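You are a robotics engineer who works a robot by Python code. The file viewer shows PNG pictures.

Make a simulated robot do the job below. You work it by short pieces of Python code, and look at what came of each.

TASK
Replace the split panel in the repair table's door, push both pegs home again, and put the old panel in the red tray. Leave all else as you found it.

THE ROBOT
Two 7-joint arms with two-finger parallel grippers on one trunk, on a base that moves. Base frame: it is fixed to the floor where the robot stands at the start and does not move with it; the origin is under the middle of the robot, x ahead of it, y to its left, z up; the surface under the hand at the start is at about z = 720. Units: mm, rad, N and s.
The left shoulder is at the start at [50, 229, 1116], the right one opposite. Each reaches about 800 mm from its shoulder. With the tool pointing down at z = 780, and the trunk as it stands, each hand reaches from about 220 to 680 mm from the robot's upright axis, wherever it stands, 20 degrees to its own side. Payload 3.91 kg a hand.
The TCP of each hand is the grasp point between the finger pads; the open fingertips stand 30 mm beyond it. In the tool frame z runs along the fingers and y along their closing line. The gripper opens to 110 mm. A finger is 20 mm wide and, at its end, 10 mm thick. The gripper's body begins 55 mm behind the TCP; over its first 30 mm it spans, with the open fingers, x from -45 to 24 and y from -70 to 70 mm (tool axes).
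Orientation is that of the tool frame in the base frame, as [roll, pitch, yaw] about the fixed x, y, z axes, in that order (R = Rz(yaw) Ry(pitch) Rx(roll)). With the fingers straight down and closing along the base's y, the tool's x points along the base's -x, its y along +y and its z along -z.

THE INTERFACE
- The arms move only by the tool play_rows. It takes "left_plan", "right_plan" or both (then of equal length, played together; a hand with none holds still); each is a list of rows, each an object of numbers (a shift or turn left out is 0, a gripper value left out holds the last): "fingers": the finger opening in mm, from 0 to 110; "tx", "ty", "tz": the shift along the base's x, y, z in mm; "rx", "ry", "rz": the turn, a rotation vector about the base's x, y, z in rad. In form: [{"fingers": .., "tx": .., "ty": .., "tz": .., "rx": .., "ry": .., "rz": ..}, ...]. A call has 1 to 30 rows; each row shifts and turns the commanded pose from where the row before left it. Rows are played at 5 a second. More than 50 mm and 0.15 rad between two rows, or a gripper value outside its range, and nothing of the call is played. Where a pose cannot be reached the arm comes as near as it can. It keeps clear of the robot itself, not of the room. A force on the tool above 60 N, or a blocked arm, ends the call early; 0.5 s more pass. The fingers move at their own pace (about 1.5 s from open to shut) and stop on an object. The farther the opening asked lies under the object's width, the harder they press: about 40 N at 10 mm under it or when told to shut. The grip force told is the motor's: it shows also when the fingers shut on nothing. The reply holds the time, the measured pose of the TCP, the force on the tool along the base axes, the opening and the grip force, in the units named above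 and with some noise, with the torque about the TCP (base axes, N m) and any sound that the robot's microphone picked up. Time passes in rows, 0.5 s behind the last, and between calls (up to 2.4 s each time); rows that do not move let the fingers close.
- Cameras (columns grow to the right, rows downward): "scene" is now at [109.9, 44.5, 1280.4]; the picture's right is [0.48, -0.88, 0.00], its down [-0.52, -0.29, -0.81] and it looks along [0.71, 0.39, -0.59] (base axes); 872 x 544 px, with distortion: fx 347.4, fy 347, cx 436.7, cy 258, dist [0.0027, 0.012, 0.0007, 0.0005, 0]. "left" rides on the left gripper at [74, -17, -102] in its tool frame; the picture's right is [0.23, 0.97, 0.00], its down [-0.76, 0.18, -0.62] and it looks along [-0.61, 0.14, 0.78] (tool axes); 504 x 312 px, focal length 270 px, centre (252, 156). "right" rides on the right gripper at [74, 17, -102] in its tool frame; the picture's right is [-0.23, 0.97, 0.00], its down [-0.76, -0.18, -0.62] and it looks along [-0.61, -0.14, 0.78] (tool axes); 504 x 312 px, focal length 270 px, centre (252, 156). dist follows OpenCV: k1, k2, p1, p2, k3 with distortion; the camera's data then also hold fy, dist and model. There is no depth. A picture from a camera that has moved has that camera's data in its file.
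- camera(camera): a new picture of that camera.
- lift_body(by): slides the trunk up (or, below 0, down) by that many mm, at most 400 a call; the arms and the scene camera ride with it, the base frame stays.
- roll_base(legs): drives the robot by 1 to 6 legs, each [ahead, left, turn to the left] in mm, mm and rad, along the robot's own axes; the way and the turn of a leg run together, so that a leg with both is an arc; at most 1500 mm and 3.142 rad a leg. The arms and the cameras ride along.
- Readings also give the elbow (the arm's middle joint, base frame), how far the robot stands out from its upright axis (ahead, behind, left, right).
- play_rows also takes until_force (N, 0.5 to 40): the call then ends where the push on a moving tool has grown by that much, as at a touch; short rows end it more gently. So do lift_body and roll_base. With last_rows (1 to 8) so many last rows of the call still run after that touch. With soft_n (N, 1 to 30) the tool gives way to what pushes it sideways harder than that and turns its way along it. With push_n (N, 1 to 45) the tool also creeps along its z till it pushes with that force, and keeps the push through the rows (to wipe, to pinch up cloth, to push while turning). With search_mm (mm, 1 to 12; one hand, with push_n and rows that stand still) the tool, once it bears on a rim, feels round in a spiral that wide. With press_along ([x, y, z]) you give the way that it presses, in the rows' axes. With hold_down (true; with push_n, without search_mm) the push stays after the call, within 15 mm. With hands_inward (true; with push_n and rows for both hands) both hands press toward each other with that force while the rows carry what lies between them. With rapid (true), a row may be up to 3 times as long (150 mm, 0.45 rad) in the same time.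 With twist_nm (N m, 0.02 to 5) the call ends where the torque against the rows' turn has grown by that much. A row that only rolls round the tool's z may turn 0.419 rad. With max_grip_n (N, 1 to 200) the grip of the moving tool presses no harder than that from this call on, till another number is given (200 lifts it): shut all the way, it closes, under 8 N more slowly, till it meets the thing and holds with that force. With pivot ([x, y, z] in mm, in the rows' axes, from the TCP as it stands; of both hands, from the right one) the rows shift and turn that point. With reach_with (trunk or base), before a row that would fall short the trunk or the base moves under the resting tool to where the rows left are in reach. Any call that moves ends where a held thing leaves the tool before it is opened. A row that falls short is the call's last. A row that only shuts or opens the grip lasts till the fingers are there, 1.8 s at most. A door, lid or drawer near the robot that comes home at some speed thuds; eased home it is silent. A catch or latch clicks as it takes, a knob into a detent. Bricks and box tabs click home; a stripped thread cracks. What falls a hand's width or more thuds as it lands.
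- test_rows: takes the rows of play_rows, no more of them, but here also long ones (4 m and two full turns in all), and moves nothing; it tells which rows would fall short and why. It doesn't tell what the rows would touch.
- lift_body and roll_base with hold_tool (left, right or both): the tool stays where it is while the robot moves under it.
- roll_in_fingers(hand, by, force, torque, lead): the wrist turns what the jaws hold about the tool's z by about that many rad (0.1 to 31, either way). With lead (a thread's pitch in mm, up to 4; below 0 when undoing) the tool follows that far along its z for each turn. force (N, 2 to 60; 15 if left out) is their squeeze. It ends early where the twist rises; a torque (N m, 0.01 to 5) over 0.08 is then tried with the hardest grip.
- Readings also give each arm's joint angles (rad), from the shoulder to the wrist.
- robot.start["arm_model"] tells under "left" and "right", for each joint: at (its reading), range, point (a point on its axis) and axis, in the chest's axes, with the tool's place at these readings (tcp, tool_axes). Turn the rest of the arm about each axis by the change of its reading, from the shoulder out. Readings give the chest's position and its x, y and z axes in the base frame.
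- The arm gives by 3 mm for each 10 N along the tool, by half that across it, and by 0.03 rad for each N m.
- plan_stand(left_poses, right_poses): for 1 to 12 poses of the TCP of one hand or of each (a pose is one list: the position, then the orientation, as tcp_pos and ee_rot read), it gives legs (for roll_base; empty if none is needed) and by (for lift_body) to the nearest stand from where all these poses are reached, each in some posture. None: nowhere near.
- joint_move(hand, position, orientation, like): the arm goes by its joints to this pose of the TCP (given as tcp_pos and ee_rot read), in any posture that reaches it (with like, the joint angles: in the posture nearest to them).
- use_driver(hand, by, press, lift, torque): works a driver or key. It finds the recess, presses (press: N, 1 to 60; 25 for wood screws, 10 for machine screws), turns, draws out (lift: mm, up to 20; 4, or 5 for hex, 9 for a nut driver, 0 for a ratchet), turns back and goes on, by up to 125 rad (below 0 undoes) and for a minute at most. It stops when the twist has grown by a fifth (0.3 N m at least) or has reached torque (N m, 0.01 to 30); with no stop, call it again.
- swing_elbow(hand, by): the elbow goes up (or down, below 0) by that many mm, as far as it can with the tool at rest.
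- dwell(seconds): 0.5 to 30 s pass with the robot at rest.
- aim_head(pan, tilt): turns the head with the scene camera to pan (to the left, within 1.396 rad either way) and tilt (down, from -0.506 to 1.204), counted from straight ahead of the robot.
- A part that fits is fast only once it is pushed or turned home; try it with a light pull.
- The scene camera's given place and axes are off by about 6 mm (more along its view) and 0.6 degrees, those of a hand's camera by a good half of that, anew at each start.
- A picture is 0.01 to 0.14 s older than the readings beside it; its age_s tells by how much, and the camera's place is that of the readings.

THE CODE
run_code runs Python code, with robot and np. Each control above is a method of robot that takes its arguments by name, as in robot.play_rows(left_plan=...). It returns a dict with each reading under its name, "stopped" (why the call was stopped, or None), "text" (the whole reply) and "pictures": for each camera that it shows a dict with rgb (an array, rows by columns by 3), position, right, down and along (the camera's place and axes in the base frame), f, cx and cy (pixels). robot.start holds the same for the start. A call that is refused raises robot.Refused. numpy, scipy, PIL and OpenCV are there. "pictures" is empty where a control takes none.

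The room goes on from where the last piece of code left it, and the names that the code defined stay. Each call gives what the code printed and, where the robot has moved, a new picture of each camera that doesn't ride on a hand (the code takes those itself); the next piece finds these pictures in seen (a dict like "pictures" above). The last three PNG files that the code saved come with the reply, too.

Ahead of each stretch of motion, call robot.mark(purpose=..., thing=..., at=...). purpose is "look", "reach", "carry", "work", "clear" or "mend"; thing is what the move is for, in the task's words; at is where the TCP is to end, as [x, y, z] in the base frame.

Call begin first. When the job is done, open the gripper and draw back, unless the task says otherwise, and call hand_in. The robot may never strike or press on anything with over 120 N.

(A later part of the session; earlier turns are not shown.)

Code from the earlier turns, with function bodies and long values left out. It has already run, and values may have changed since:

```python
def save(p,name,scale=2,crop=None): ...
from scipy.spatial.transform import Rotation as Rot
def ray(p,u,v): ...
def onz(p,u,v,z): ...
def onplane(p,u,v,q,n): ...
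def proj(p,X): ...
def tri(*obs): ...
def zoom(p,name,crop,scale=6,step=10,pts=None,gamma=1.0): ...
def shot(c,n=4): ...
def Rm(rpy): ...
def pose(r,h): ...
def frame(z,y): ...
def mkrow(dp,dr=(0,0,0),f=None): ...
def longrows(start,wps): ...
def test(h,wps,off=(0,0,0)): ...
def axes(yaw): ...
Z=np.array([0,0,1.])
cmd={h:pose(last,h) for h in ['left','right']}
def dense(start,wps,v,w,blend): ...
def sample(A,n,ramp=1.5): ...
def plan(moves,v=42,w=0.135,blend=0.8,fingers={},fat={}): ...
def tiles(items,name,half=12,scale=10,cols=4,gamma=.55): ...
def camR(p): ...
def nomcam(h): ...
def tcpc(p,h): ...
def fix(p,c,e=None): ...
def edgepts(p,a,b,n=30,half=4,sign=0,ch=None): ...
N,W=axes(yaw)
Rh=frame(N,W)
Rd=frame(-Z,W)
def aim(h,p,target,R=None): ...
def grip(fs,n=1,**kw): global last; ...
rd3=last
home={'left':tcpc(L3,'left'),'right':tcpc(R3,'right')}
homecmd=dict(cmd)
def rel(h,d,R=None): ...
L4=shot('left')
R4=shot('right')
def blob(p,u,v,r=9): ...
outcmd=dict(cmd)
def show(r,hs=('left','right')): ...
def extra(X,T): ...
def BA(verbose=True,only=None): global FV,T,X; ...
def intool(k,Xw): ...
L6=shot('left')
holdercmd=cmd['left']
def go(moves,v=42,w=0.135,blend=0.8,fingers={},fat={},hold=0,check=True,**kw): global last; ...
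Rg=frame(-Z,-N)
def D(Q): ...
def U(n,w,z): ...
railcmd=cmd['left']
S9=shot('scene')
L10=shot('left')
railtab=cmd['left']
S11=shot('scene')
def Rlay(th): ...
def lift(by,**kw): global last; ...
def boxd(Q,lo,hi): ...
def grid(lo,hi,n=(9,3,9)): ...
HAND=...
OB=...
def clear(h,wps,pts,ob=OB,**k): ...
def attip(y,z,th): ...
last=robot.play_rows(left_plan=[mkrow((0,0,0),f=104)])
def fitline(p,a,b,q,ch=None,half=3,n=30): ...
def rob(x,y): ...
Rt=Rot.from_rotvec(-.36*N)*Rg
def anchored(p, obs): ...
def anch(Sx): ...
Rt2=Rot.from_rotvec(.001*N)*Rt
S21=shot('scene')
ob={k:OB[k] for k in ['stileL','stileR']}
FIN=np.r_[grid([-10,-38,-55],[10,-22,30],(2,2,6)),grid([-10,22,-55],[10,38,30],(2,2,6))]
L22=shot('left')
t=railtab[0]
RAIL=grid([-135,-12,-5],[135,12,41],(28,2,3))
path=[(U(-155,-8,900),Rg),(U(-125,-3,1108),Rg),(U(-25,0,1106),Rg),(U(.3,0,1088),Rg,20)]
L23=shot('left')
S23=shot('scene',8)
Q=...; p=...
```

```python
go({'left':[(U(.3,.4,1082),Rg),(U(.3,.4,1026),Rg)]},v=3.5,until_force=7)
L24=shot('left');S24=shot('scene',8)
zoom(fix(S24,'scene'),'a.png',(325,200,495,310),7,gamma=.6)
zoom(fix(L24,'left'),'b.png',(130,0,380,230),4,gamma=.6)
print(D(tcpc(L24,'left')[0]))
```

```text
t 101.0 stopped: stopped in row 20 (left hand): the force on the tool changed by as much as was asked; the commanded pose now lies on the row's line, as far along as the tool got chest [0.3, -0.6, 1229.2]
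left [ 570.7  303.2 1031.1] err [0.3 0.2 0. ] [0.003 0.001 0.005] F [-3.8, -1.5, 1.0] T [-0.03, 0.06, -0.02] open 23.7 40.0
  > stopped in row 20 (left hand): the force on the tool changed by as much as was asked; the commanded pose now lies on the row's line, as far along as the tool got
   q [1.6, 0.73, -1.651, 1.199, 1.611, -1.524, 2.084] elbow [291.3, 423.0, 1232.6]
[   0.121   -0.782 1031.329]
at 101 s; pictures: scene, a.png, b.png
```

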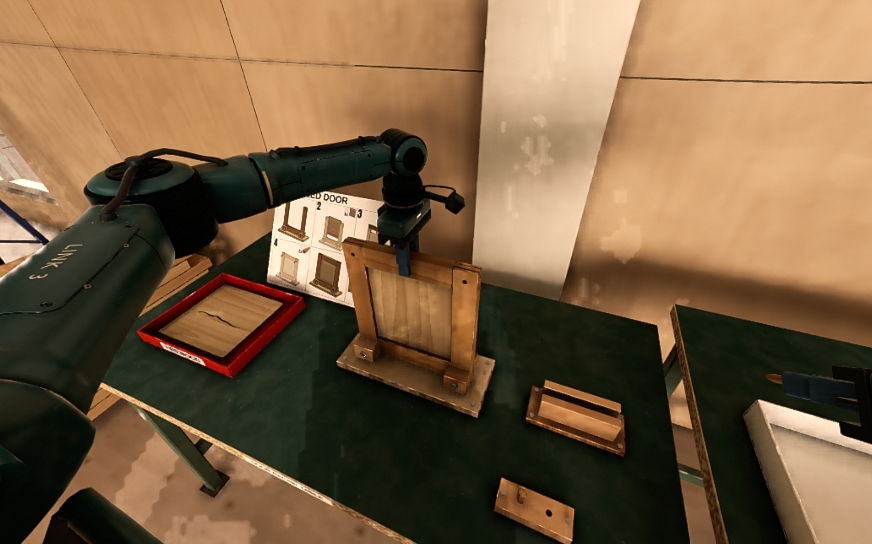

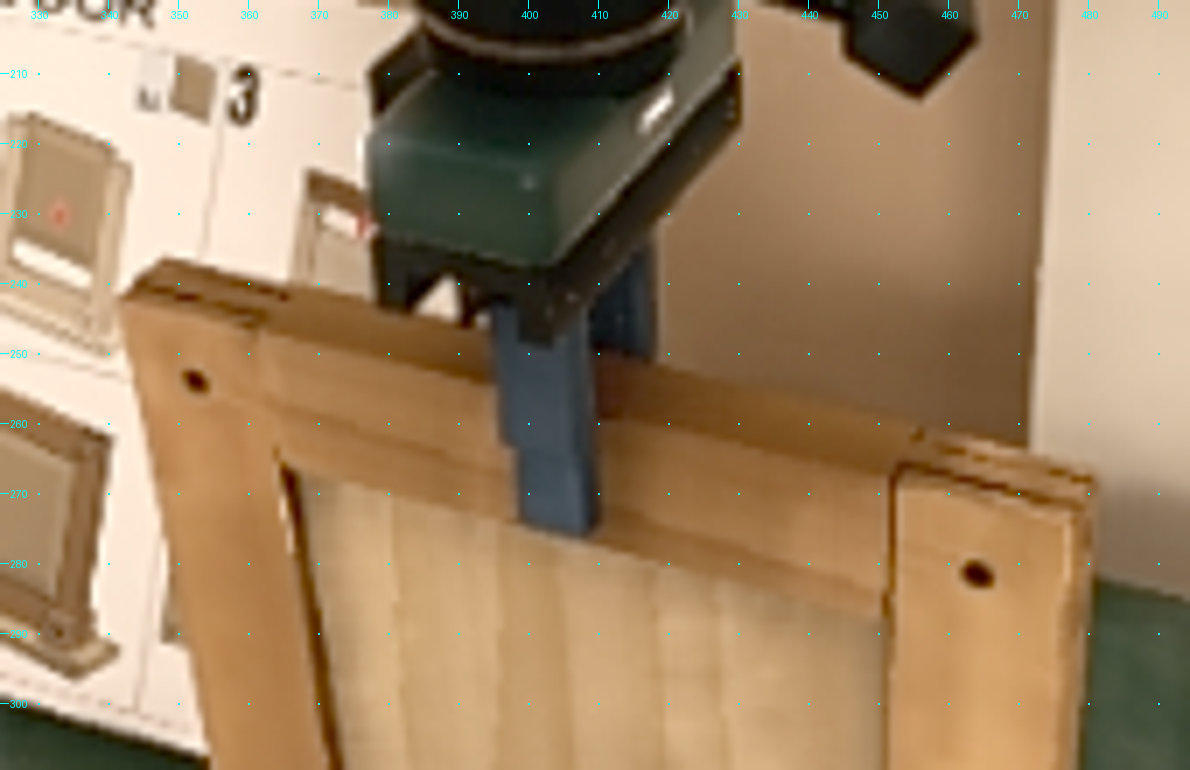

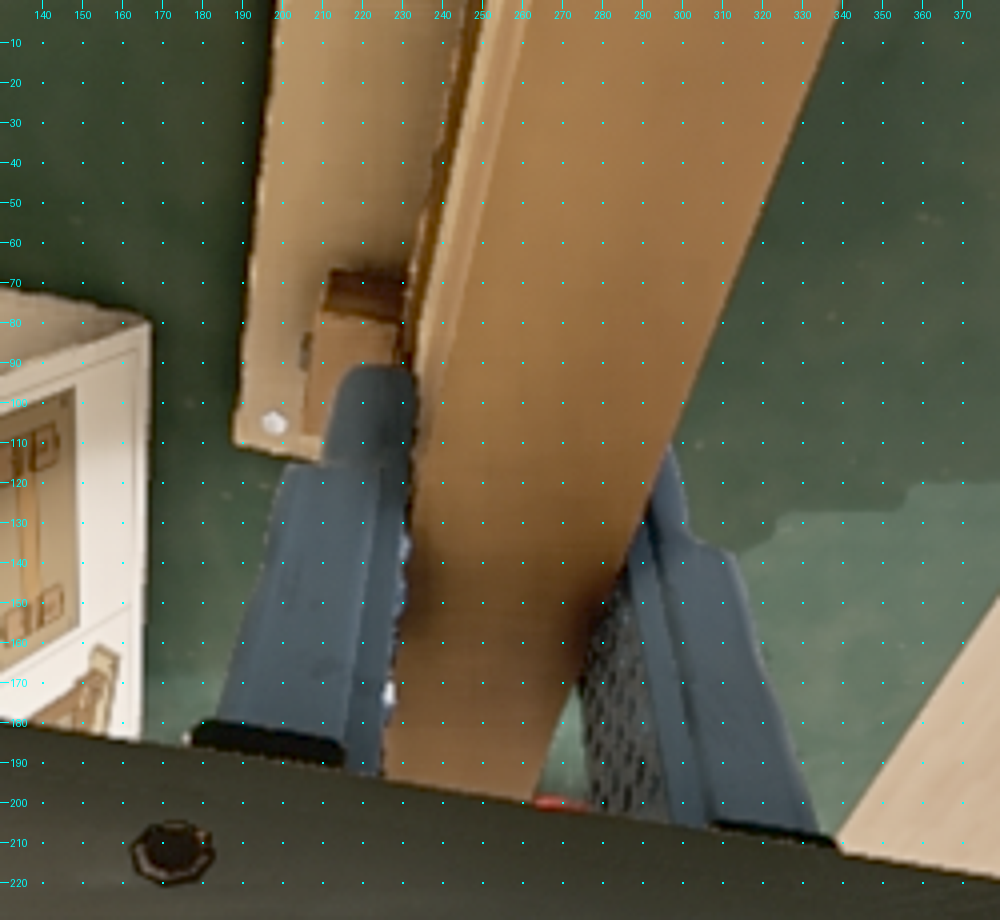

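```python
path=[(U(0,0,1095),Rg,30),(U(-40,-10,1108),Rg),([440,190,1075],Rot.from_rotvec([0,0,1.0])*Rd),(holdercmd[0]+90*Z,Rd),(holdercmd[0]+22*Z,Rd,30)]
ob['rail']=([-12,-135,992],[13,135,1037.5])
print(clear('left',path,np.r_[HAND[:-24],FIN],ob),robot.test_rows(**plan({'left':path+[holdercmd]}))['text'])
assert clear('left',path,FIN,ob)[0]['rail']>6
robot.mark(purpose='clear',thing='top rail of the door',at=list(U(0,0,1095)))
grip({'left':46})
robot.mark(purpose='reach',thing='left peg',at=list(holdercmd[0]))
go({'left':path},fingers={'left':30},fat={'left':9},hold=1)
L25=shot('left');S25=shot('scene');rd25=last
zoom(fix(L25,'left'),'a.png',(170,50,330,170),7,gamma=.7,pts=[X['hL'],X['hR'],X['hsL'],X['hL']+31.5*Z])
zoom(fix(S25,'scene'),'b.png',(470,430,600,544),7,gamma=.6,pts=[X['hL'],X['hR'],X['hsL'],X['hL']+31.5*Z])
print(tcpc(L25,'left')[0],tcpc(L6,'left')[0])
```

```text
({'stileL': 66.3, 'stileR': 47.4, 'panel': 14.7, 'rail': 6.9}, 784) every row is in reach
t 101.7 stopped: None chest [0.7, -0.4, 1229.3]
left [ 571.1  303.6 1030.7] err [ 0.7  0.6 -0.4] [0.003 0.001 0.005] F [1.0, -0.7, -0.1] T [-0.03, -0.01, -0.01] open 45.6 0.1
  > left_mean force: [-0.84, -0.5, 0.13]
  > right_mean force: [0.06, 0.18, 0.21]
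   q [1.599, 0.73, -1.651, 1.199, 1.609, -1.524, 2.084] elbow [291.3, 423.0, 1232.6]
t 106.1 stopped: None chest [0.7, -0.5, 1229.7]
left [390.8  18.3 809.7] err [-0.7 -0.3 -0.6] [-0.001  0.001 -0.002] F [0.3, -0.8, 0.1] T [-0.02, 0.0, 0.04] open 29.6 0.0
   q [1.218, 0.255, -1.881, 1.56, 1.206, -1.189, 1.471] elbow [335.2, 287.9, 1120.6]
[391.223  17.416 808.539] [391.4    18.18  786.866]
at 106 s; pictures: scene, a.png, b.png
```

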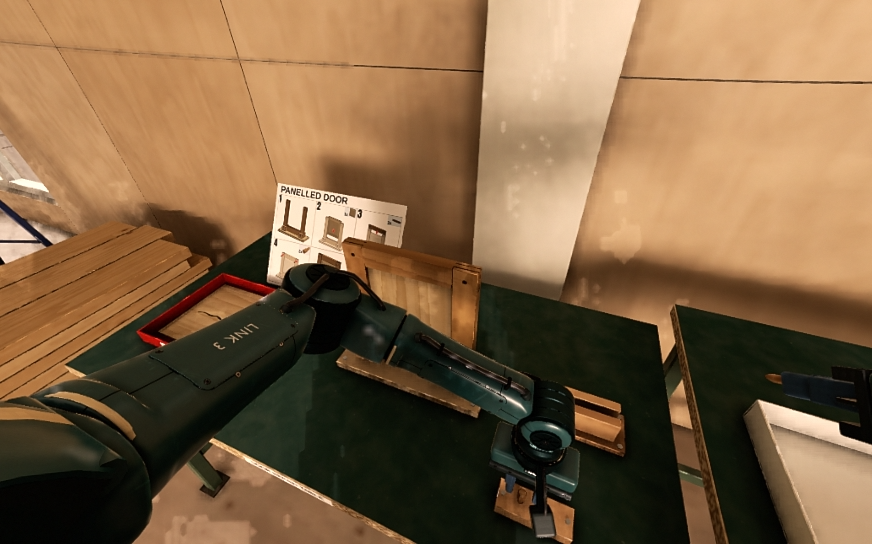

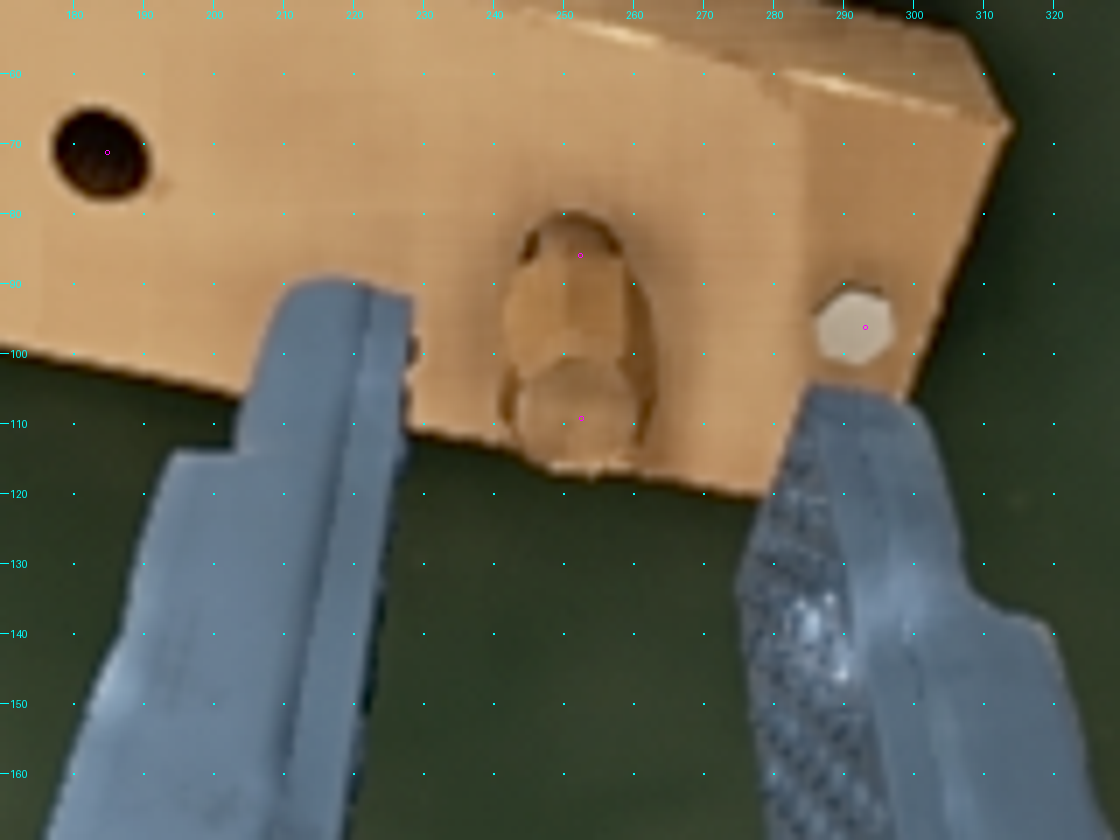

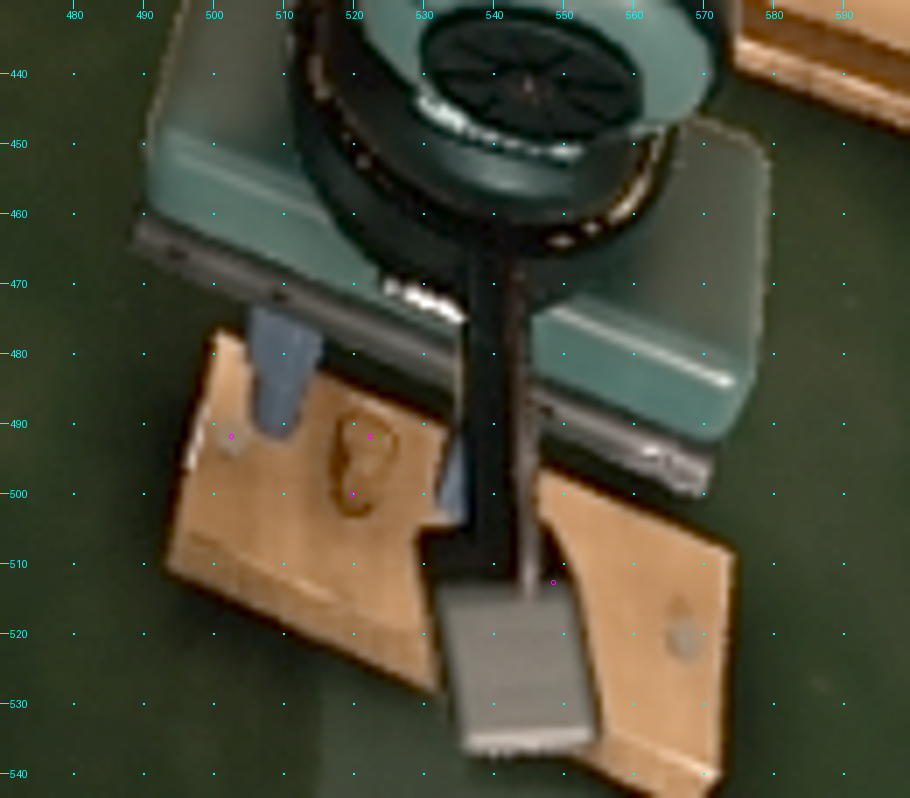

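```python
go({'left':[(holdercmd[0]+[.2,-.4,.5],Rd)]},v=12,fingers={'left':20})
grip({'left':0},n=2)
L26=shot('left')
mv={'left':[rel('left',55*Z)+(22,),([440,320,1000],Rot.from_rotvec([0,.35,0])*Rh),(outcmd['left'][0]+3*N,outcmd['left'][1])],'right':[rel('right',[0,8,-2])+(3,),(outcmd['right'][0]+3*N,outcmd['right'][1])]}
PEG=grid([-4,-4,30],[4,4,64],(2,2,3))
A,_=dense(cmd['left'],mv['left'],42,.135,.8);i=np.argmax(A[:,2]>A[0,2]+20);print('side shift after 20 mm',A[i,:2]-A[0,:2])
for h in mv: print(clear(h,mv[h],np.r_[HAND,PEG],ob))
robot.mark(purpose='carry',thing='both pegs',at=list(homecmd['left'][0]))
go(mv,hold=1)
L27=shot('left');R27=shot('right');S27=shot('scene');rd27=last
zoom(fix(L27,'left'),'a.png',(190,30,320,150),7,gamma=.5,pts=X.values())
zoom(fix(R27,'right'),'b.png',(180,30,310,150),7,gamma=.5,pts=X.values())
zoom(fix(S27,'scene'),'c.png',(300,220,500,330),6,gamma=.6)
```

```text
t 107.3 stopped: None chest [0.7, -0.4, 1229.4]
left [391.3  18.6 788.4] err [-0.4  0.4 -0.4] [-0.001  0.002  0.001] F [0.4, -0.7, -0.2] T [0.0, -0.03, -0.04] open 19.7 0.1
   q [1.189, 0.236, -1.909, 1.503, 1.196, -1.143, 1.456] elbow [330.6, 285.1, 1111.0]
t 108.1 stopped: None chest [0.7, -0.4, 1229.4]
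left [391.3  18.5 788.4] err [-0.4  0.3 -0.4] [-0.001  0.002  0.001] F [0.3, -1.1, 0.3] T [0.03, -0.02, 0.0] open 11.9 40.2
  > left_mean force: [-0.19, -0.11, 0.02]
  > right_mean force: [-0.21, -0.4, 0.0]
   q [1.189, 0.236, -1.909, 1.503, 1.196, -1.143, 1.456] elbow [330.6, 285.1, 1111.0]
side shift after 20 mm [0.039 0.244]
({'stileL': 15.7, 'stileR': 86.2, 'panel': 26.0, 'rail': 15.7}, 725)
({'stileL': 181.9, 'stileR': 16.3, 'panel': 30.7, 'rail': 16.3}, 910)
Traceback (most recent call last):
  File "code45", line 10, in <module>
    go(mv,hold=1)
    ~~^^^^^^^^^^^
  File "code22", line 10, in go
    if 'every row is in reach' not in t: raise Exception(t)
                                         ^^^^^^^^^^^^^^^^^^
Exception: right hand would fall short: row 15, 16 (row 15: joint 2, 5 at its end (1 is at the shoulder); short by 21.0 mm and 0.052 rad; the last pose is in reach with the trunk moved by 50.0 mm; with reach_with the robot looks for a place from which the rows are in reach)
at 108 s; pictures: scene
```

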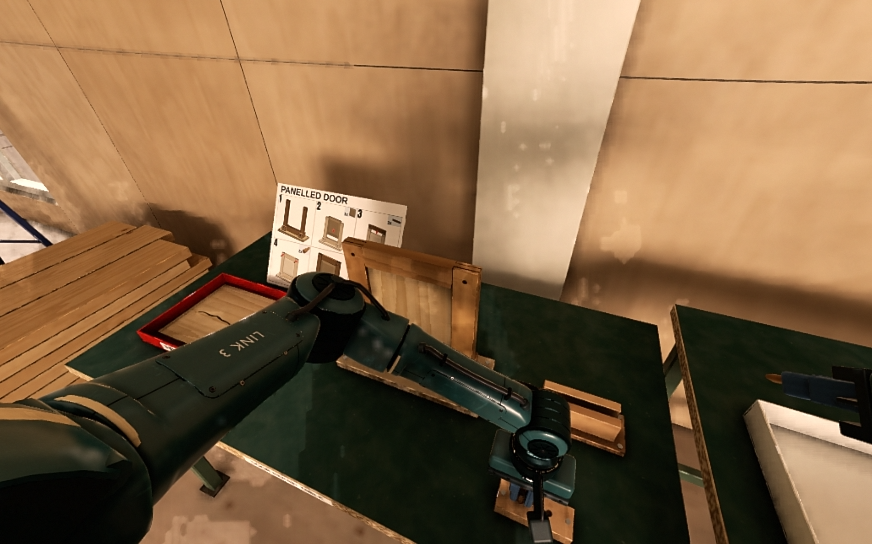

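```python
for dz in (113,-45):
  for via in (None,([470,0,1020+dz],Rot.from_rotvec([0,0,.25])*Rot.from_rotvec([0,.3,0])*Rh)):
    mv={'left':[rel('left',55*Z)+(22,),([440,320,1000+dz],Rot.from_rotvec([0,.35,0])*Rh),(outcmd['left'][0]+3*N+dz*Z,outcmd['left'][1])],'right':[rel('right',[0,8,0])+(3,)]+([via] if via else [])+[(outcmd['right'][0]+3*N+dz*Z,outcmd['right'][1])]}
    pl=plan(mv)
    for k in pl: pl[k]+=[mkrow(10*N)]*5
    print(dz,via is None,len(pl[k]),robot.test_rows(**pl)['text'])
```

```text
113 True 22 every row is in reach
113 False 22 every row is in reach
-45 True 21 right hand would fall short: row 14, 15, 16 (row 14: joint 2, 5 at its end (1 is at the shoulder); short by 3.0 mm and 0.0 rad; the last pose is in reach with the trunk moved by -200.0 mm; with reach_with the robot looks for a place from which the rows are in reach)
-45 False 21 right hand would fall short: row 8, 9, 10, 11 (row 8: joint 5 at its end (1 is at the shoulder); short by 36.0 mm and 0.07 rad; the last pose is in reach with the trunk moved by -200.0 mm; with reach_with the robot looks for a place from which the rows are in reach)
at 108 s; pictures: scene
```

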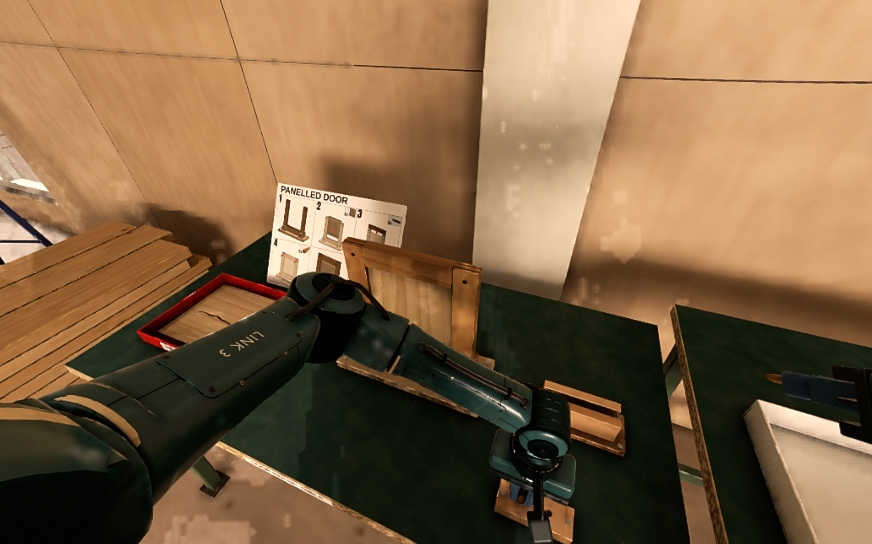

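```python
mv={'left':[rel('left',55*Z)+(22,),([440,320,1000],Rot.from_rotvec([0,.35,0])*Rh),outcmd['left']],'right':[rel('right',[0,8,0])+(3,),(outcmd['right'][0]+113*Z,outcmd['right'][1])]}
robot.mark(purpose='carry',thing='both pegs',at=list(homecmd['left'][0]))
go(mv)
lift(-113,hold_tool='left')
L27=shot('left');R27=shot('right');S27=shot('scene');rd27=last
zoom(fix(L27,'left'),'a.png',(190,30,320,150),7,gamma=.5,pts=X.values())
zoom(fix(R27,'right'),'b.png',(180,30,310,150),7,gamma=.5,pts=X.values())
zoom(fix(S27,'scene'),'c.png',(290,170,500,270),5,gamma=.6)
for h,a,b,uv in [('left',L4,L27,(250.5,77.5)),('right',R4,R27,(249,83))]:
    print(h,tcpc(a,h)[0],tcpc(b,h)[0],(tcpc(b,h)[1]*tcpc(a,h)[1].inv()).as_rotvec(),blob(a,*uv),blob(b,*uv))
```

```text
t 111.8 stopped: None chest [0.7, -0.6, 1229.4]
left [ 472.   412.6 1014.2] err [-0.1  0.2  0.5] [ 0.     0.005 -0.003] F [1.4, -0.4, 0.3] T [0.02, -0.02, -0.01] open 11.9 39.9
right [ 482.5  186.3 1125.8] err [ 2.3 -0.8 -0.8] [-0.001 -0.002 -0.   ] F [0.0, 0.4, -0.9] T [0.03, -0.01, -0.01] open 11.4 39.7
   q [1.344, 1.473, -2.119, 2.002, -1.025, -0.944, 2.452] elbow [92.4, 536.7, 1208.8]
   q [1.71, -0.41, -2.016, 1.436, -2.852, 1.709, -1.093] elbow [327.4, -86.5, 1259.1]
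travel [-337.0, 166.0]
t 113.9 stopped: None chest [-0.7, 0.1, 1114.3]
left [ 471.9  412.9 1014.7] err [-0.2  0.5  1. ] [ 0.001  0.006 -0.002] F [-0.6, 0.6, 0.2] T [-0.02, 0.01, 0.04] open 11.9 40.1
right [ 481.8  185.2 1013.7] err [ 1.6 -1.9  0.1] [-0.002 -0.001  0.002] F [0.9, -0.9, 0.3] T [-0.03, -0.01, 0.02] open 11.4 39.5
   q [1.541, 1.695, -1.92, 2.215, -0.637, -0.658, 2.073] elbow [27.5, 541.1, 1107.3]
   q [1.717, -0.41, -2.016, 1.44, -2.847, 1.707, -1.091] elbow [324.9, -90.2, 1148.7]
left [ 472.948  412.354 1014.424] [ 471.868  412.598 1013.519] [ 0.003  0.004 -0.002] (np.float64(250.52), np.float64(77.61)) (np.float64(250.0), np.float64(77.88))
right [ 481.794  187.075 1014.796] [ 481.21   185.761 1014.007] [-0.001  0.     0.001] (np.float64(248.86), np.float64(83.43)) (np.float64(250.95), np.float64(84.24))
at 114 s; pictures: scene, a.png, b.png, c.png
```

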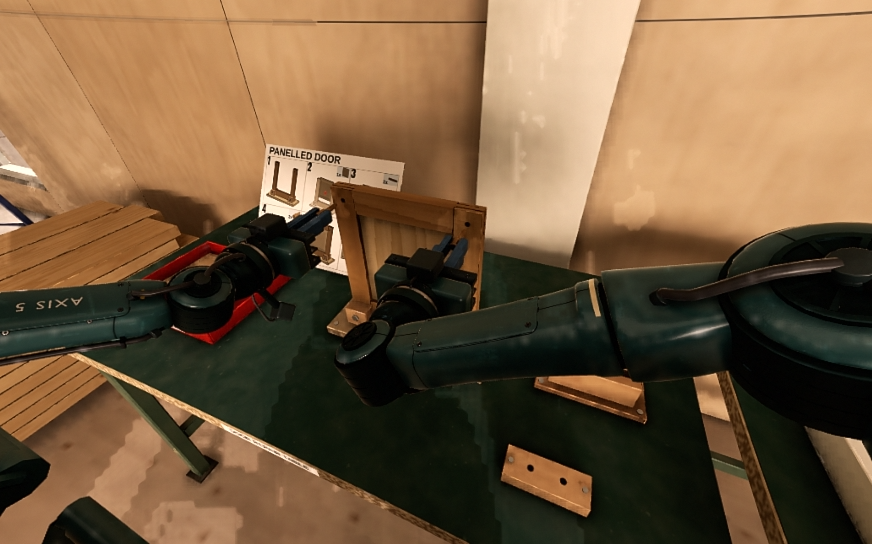

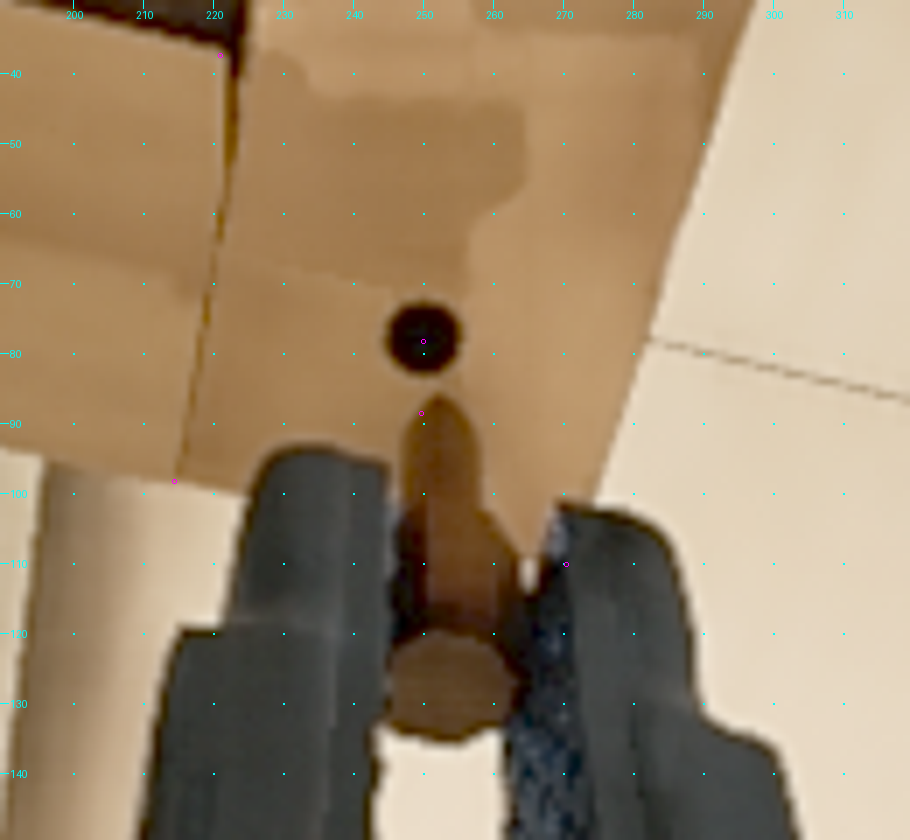

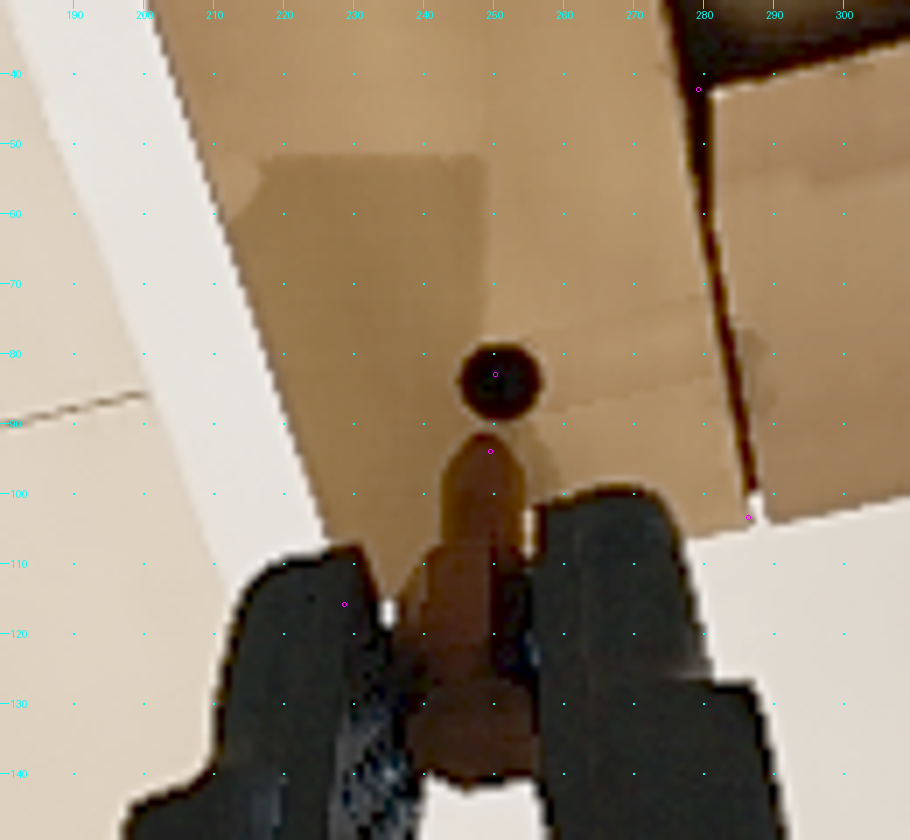

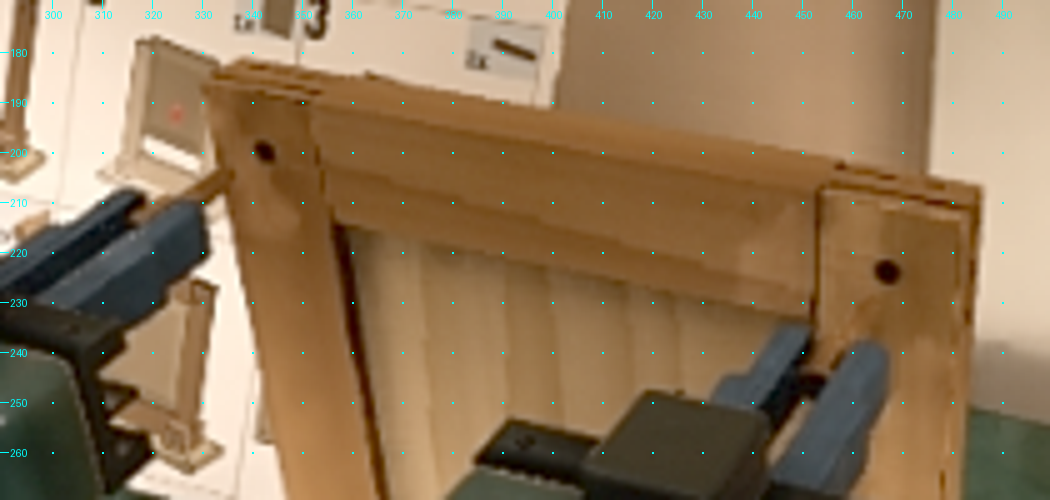

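```python
cor={'left':-.7*W+.3*Z,'right':1.3*W+.9*Z}
robot.mark(purpose='work',thing='both pegs',at=list(homecmd['right'][0]))
go({h:[(outcmd[h][0]+cor[h]+12*N,outcmd[h][1]),(homecmd[h][0]+cor[h]-1*N,homecmd[h][1])] for h in cmd},v=3.5,until_force=12)
L28=shot('left');R28=shot('right');rd28=last
for h,p in [('left',L28),('right',R28)]: print(h,tcpc(p,h)[0]-home[h][0],pose(last,h)[0]-pose(rd3,h)[0])
zoom(fix(L28,'left'),'a.png',(180,40,330,180),6,gamma=.45,pts=X.values())
zoom(fix(R28,'right'),'b.png',(170,40,320,180),6,gamma=.45,pts=X.values())
```

```text
t 117.4 stopped: None chest [-0.7, 0.1, 1114.7]
left [ 519.5  415.7 1015.1] err [0.4 2.1 1.1] [ 0.001  0.007 -0.005] F [-0.9, -1.2, -1.1] T [-0.03, -0.03, -0.05] open 11.9 40.4
right [ 529.8  189.7 1014.9] err [ 2.7 -0.7  0.4] [-0.002 -0.003  0.001] F [0.0, -0.4, -0.8] T [-0.01, 0.03, -0.01] open 11.4 40.3
   q [1.538, 1.546, -1.887, 2.068, -0.588, -0.653, 2.082] elbow [74.5, 537.7, 1109.0]
   q [1.703, -0.407, -2.046, 1.286, -2.854, 1.553, -1.11] elbow [327.0, -90.5, 1143.9]
left [-0.98   0.551  0.898] [-0.8  1.9  0.4]
right [-0.085 -0.434  0.826] [ 0.7 -0.2  0.5]
at 117 s; pictures: scene, a.png, b.png
```

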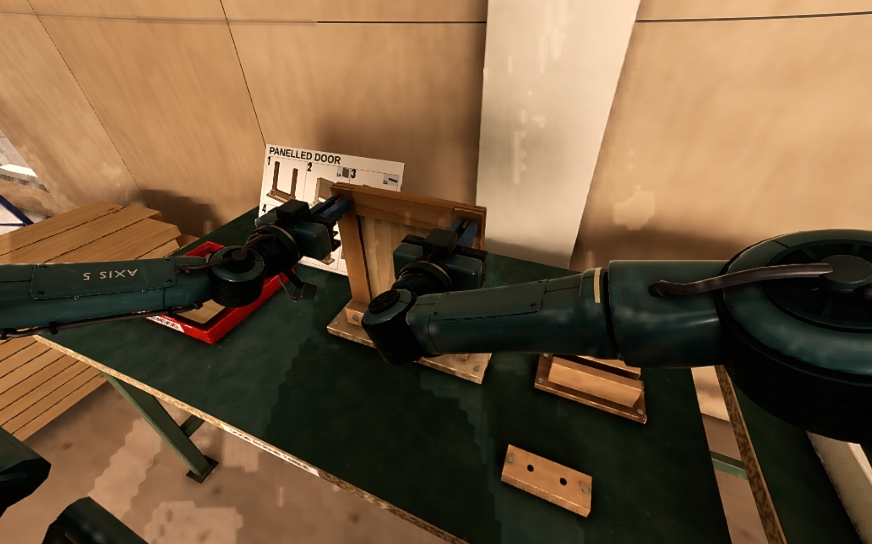

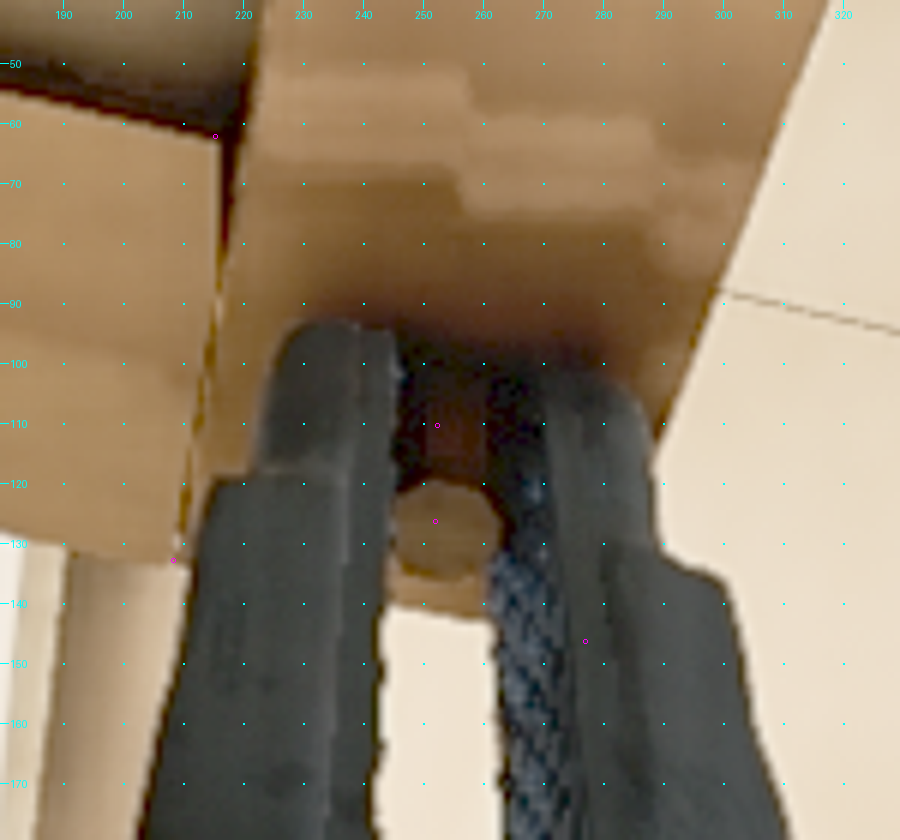

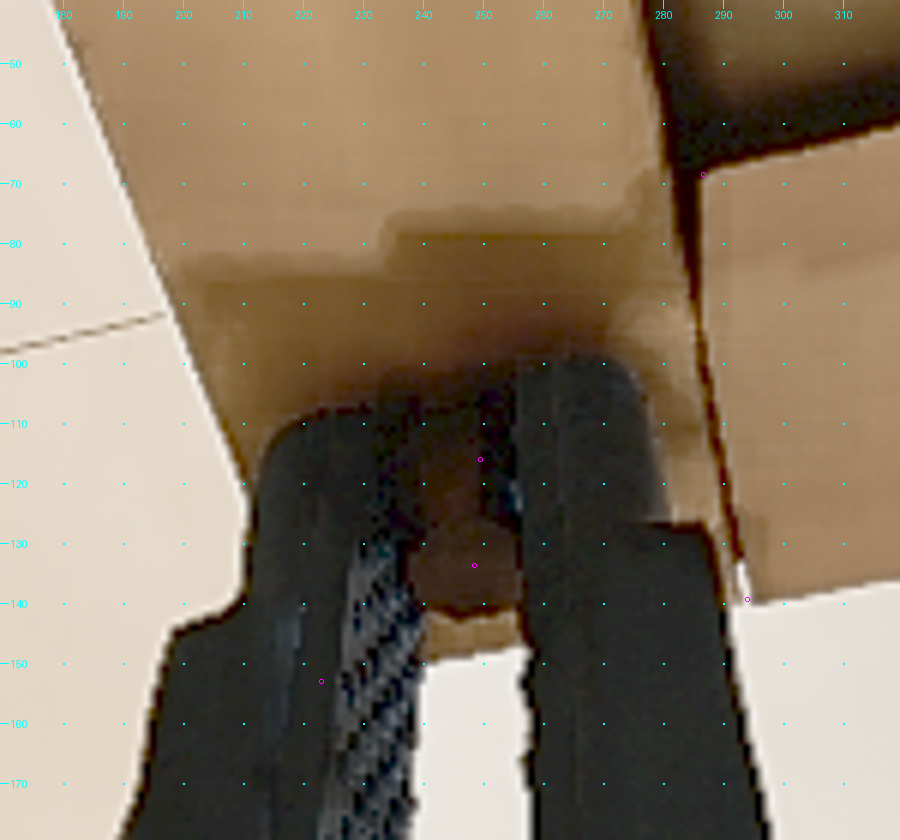

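```python
go({h:[rel(h,5.5*N)] for h in cmd},v=1.5,hold=2)
L29=shot('left');R29=shot('right');rd29=last
for h,p in [('left',L29),('right',R29)]: print(h,tcpc(p,h)[0]-home[h][0],pose(last,h)[0]-pose(rd3,h)[0])
zoom(fix(L29,'left'),'a.png',(180,40,330,180),6,gamma=.45,pts=X.values())
zoom(fix(R29,'right'),'b.png',(170,40,320,180),6,gamma=.45,pts=X.values())
```

```text
t 119.1 stopped: None chest [-1.6, 0.8, 1116.2]
left [ 519.7  415.6 1015.2] err [-4.9  1.7  1.2] [-0.     0.008 -0.002] F [-12.1, -0.3, -1.5] T [0.04, 0.0, -0.01] open 11.9 40.4
right [ 529.9  189.8 1014.7] err [-2.7 -0.8  0.2] [-0.003 -0.002  0.001] F [-9.2, -2.8, 0.6] T [-0.03, 0.0, -0.04] open 11.4 40.3
  > left_mean force: [-11.01, -0.86, -1.79]
  > right_mean force: [-8.59, -2.58, 0.66]
   q [1.534, 1.539, -1.887, 2.061, -0.585, -0.653, 2.082] elbow [78.9, 536.8, 1107.9]
   q [1.7, -0.408, -2.049, 1.276, -2.854, 1.546, -1.108] elbow [321.7, -88.7, 1142.9]
left [-0.797  0.436  0.967] [-0.6  1.8  0.5]
right [-0.016 -0.232  0.61 ] [ 0.8 -0.1  0.3]
at 119 s; pictures: scene, a.png, b.png
```

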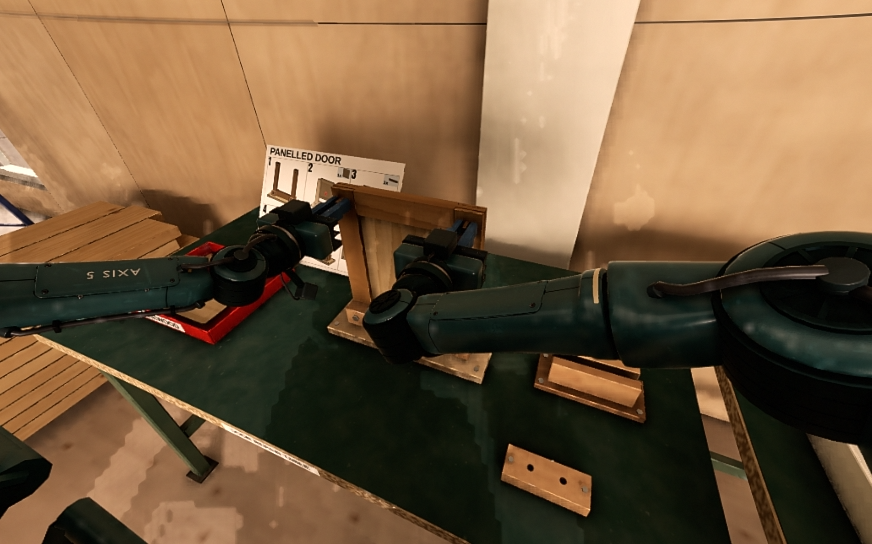

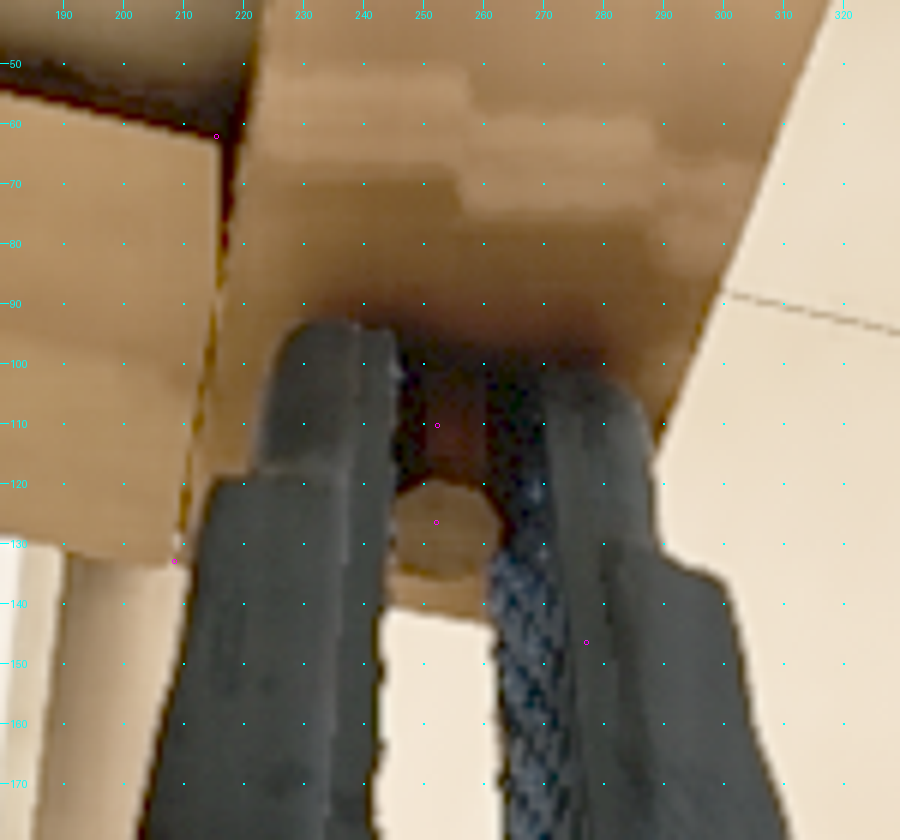

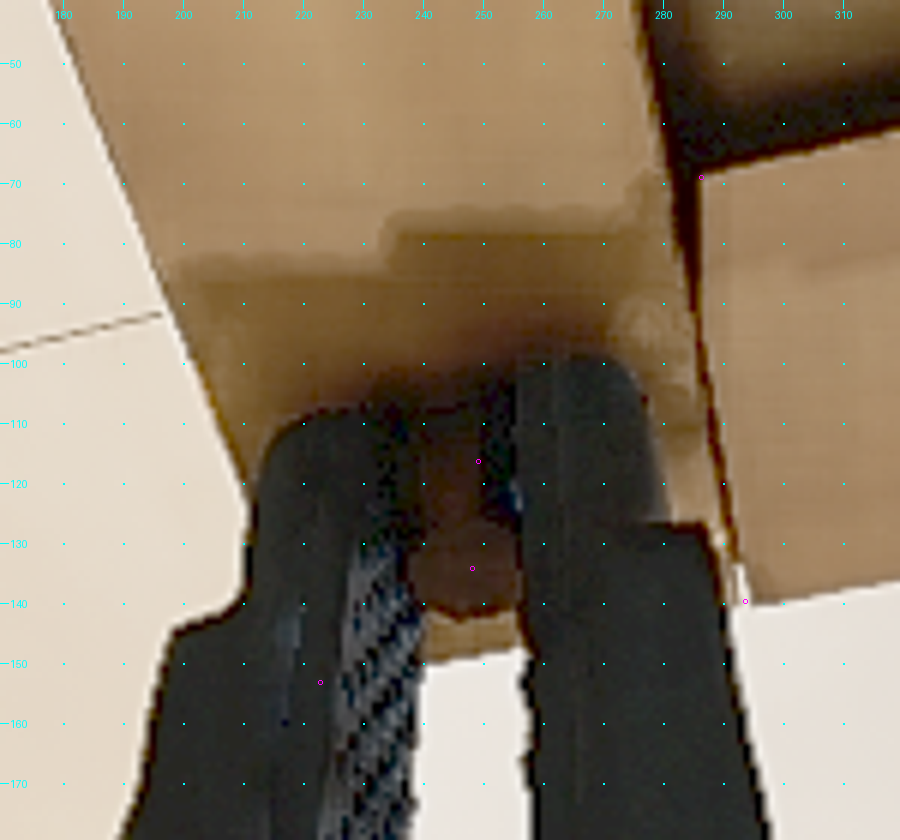

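```python
robot.mark(purpose='clear',thing='both pegs',at=[455,60,1020])
last=robot.play_rows(**{h+'_plan':[mkrow(-3.2*N),mkrow((0,0,0),f=40)] for h in cmd})
for h in cmd: cmd[h]=rel(h,-3.2*N)
show(last)
mv={'left':[rel('left',-45*N)+(18,),rel('left',-105*N+15*W)],'right':[rel('right',-45*N)+(18,),([455,60,1020],Rot.from_rotvec([0,0,.12])*Rot.from_rotvec([0,.28,0])*Rh)]}
go(mv,fingers={'left':70,'right':70},fat={'left':2,'right':2})
L30=shot('left');R30=shot('right');S30=shot('scene',8)
zoom(fix(L30,'left'),'a.png',(150,10,320,130),6,gamma=.55,pts=[X['pegL'],X['TL'],X['TLi'],X['rbL']])
zoom(fix(S30,'scene'),'b.png',(310,165,510,390),5,gamma=.6,pts=[X['pegL'],X['pegR'],X['TL'],X['TR']])
zoom(fix(R30,'right'),'c.png',(260,40,460,200),5,gamma=.55,pts=[X['pegR'],X['TR'],X['TRi'],X['rbR']])
```

```text
t 120.0 stopped: None chest [-0.0, -0.1, 1115.6]
left [ 521.7  414.3 1014.4] err [0.3 0.6 0.4] [ 0.005 -0.002  0.001] F [0.2, 0.6, 0.5] T [-0.01, 0.01, -0.01] open 39.8 0.1
right [ 532.3  188.  1012.8] err [ 2.9 -2.5 -1.7] [-0.003 -0.004  0.002] F [-0.1, 0.0, 0.1] T [0.02, 0.04, -0.01] open 39.8 0.1
   q [1.531, 1.538, -1.885, 2.058, -0.602, -0.66, 2.094] elbow [80.0, 540.9, 1108.2]
   q [1.7, -0.408, -2.051, 1.276, -2.855, 1.546, -1.107] elbow [330.4, -92.8, 1143.1]
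t 122.1 stopped: None chest [-0.2, -0.8, 1116.3]
left [ 415.8  426.5 1013.1] err [-0.   2.2 -0.9] [ 0.004 -0.    -0.001] F [-1.0, 0.2, 0.1] T [0.01, 0.0, 0.0] open 69.7 0.1
right [ 456.2   58.5 1018.6] err [ 1.2 -1.5 -1.4] [-0.003 -0.003  0.002] F [-0.1, 0.2, 0.4] T [0.04, -0.04, -0.03] open 69.7 0.0
   q [1.536, 1.906, -1.969, 2.328, -0.808, -0.593, 2.162] elbow [-34.2, 527.9, 1113.0]
   q [1.958, 0.031, -2.021, 2.066, -2.649, 1.557, -0.988] elbow [340.8, -221.2, 1224.3]
at 122 s; pictures: scene, a.png, b.png, c.png
```

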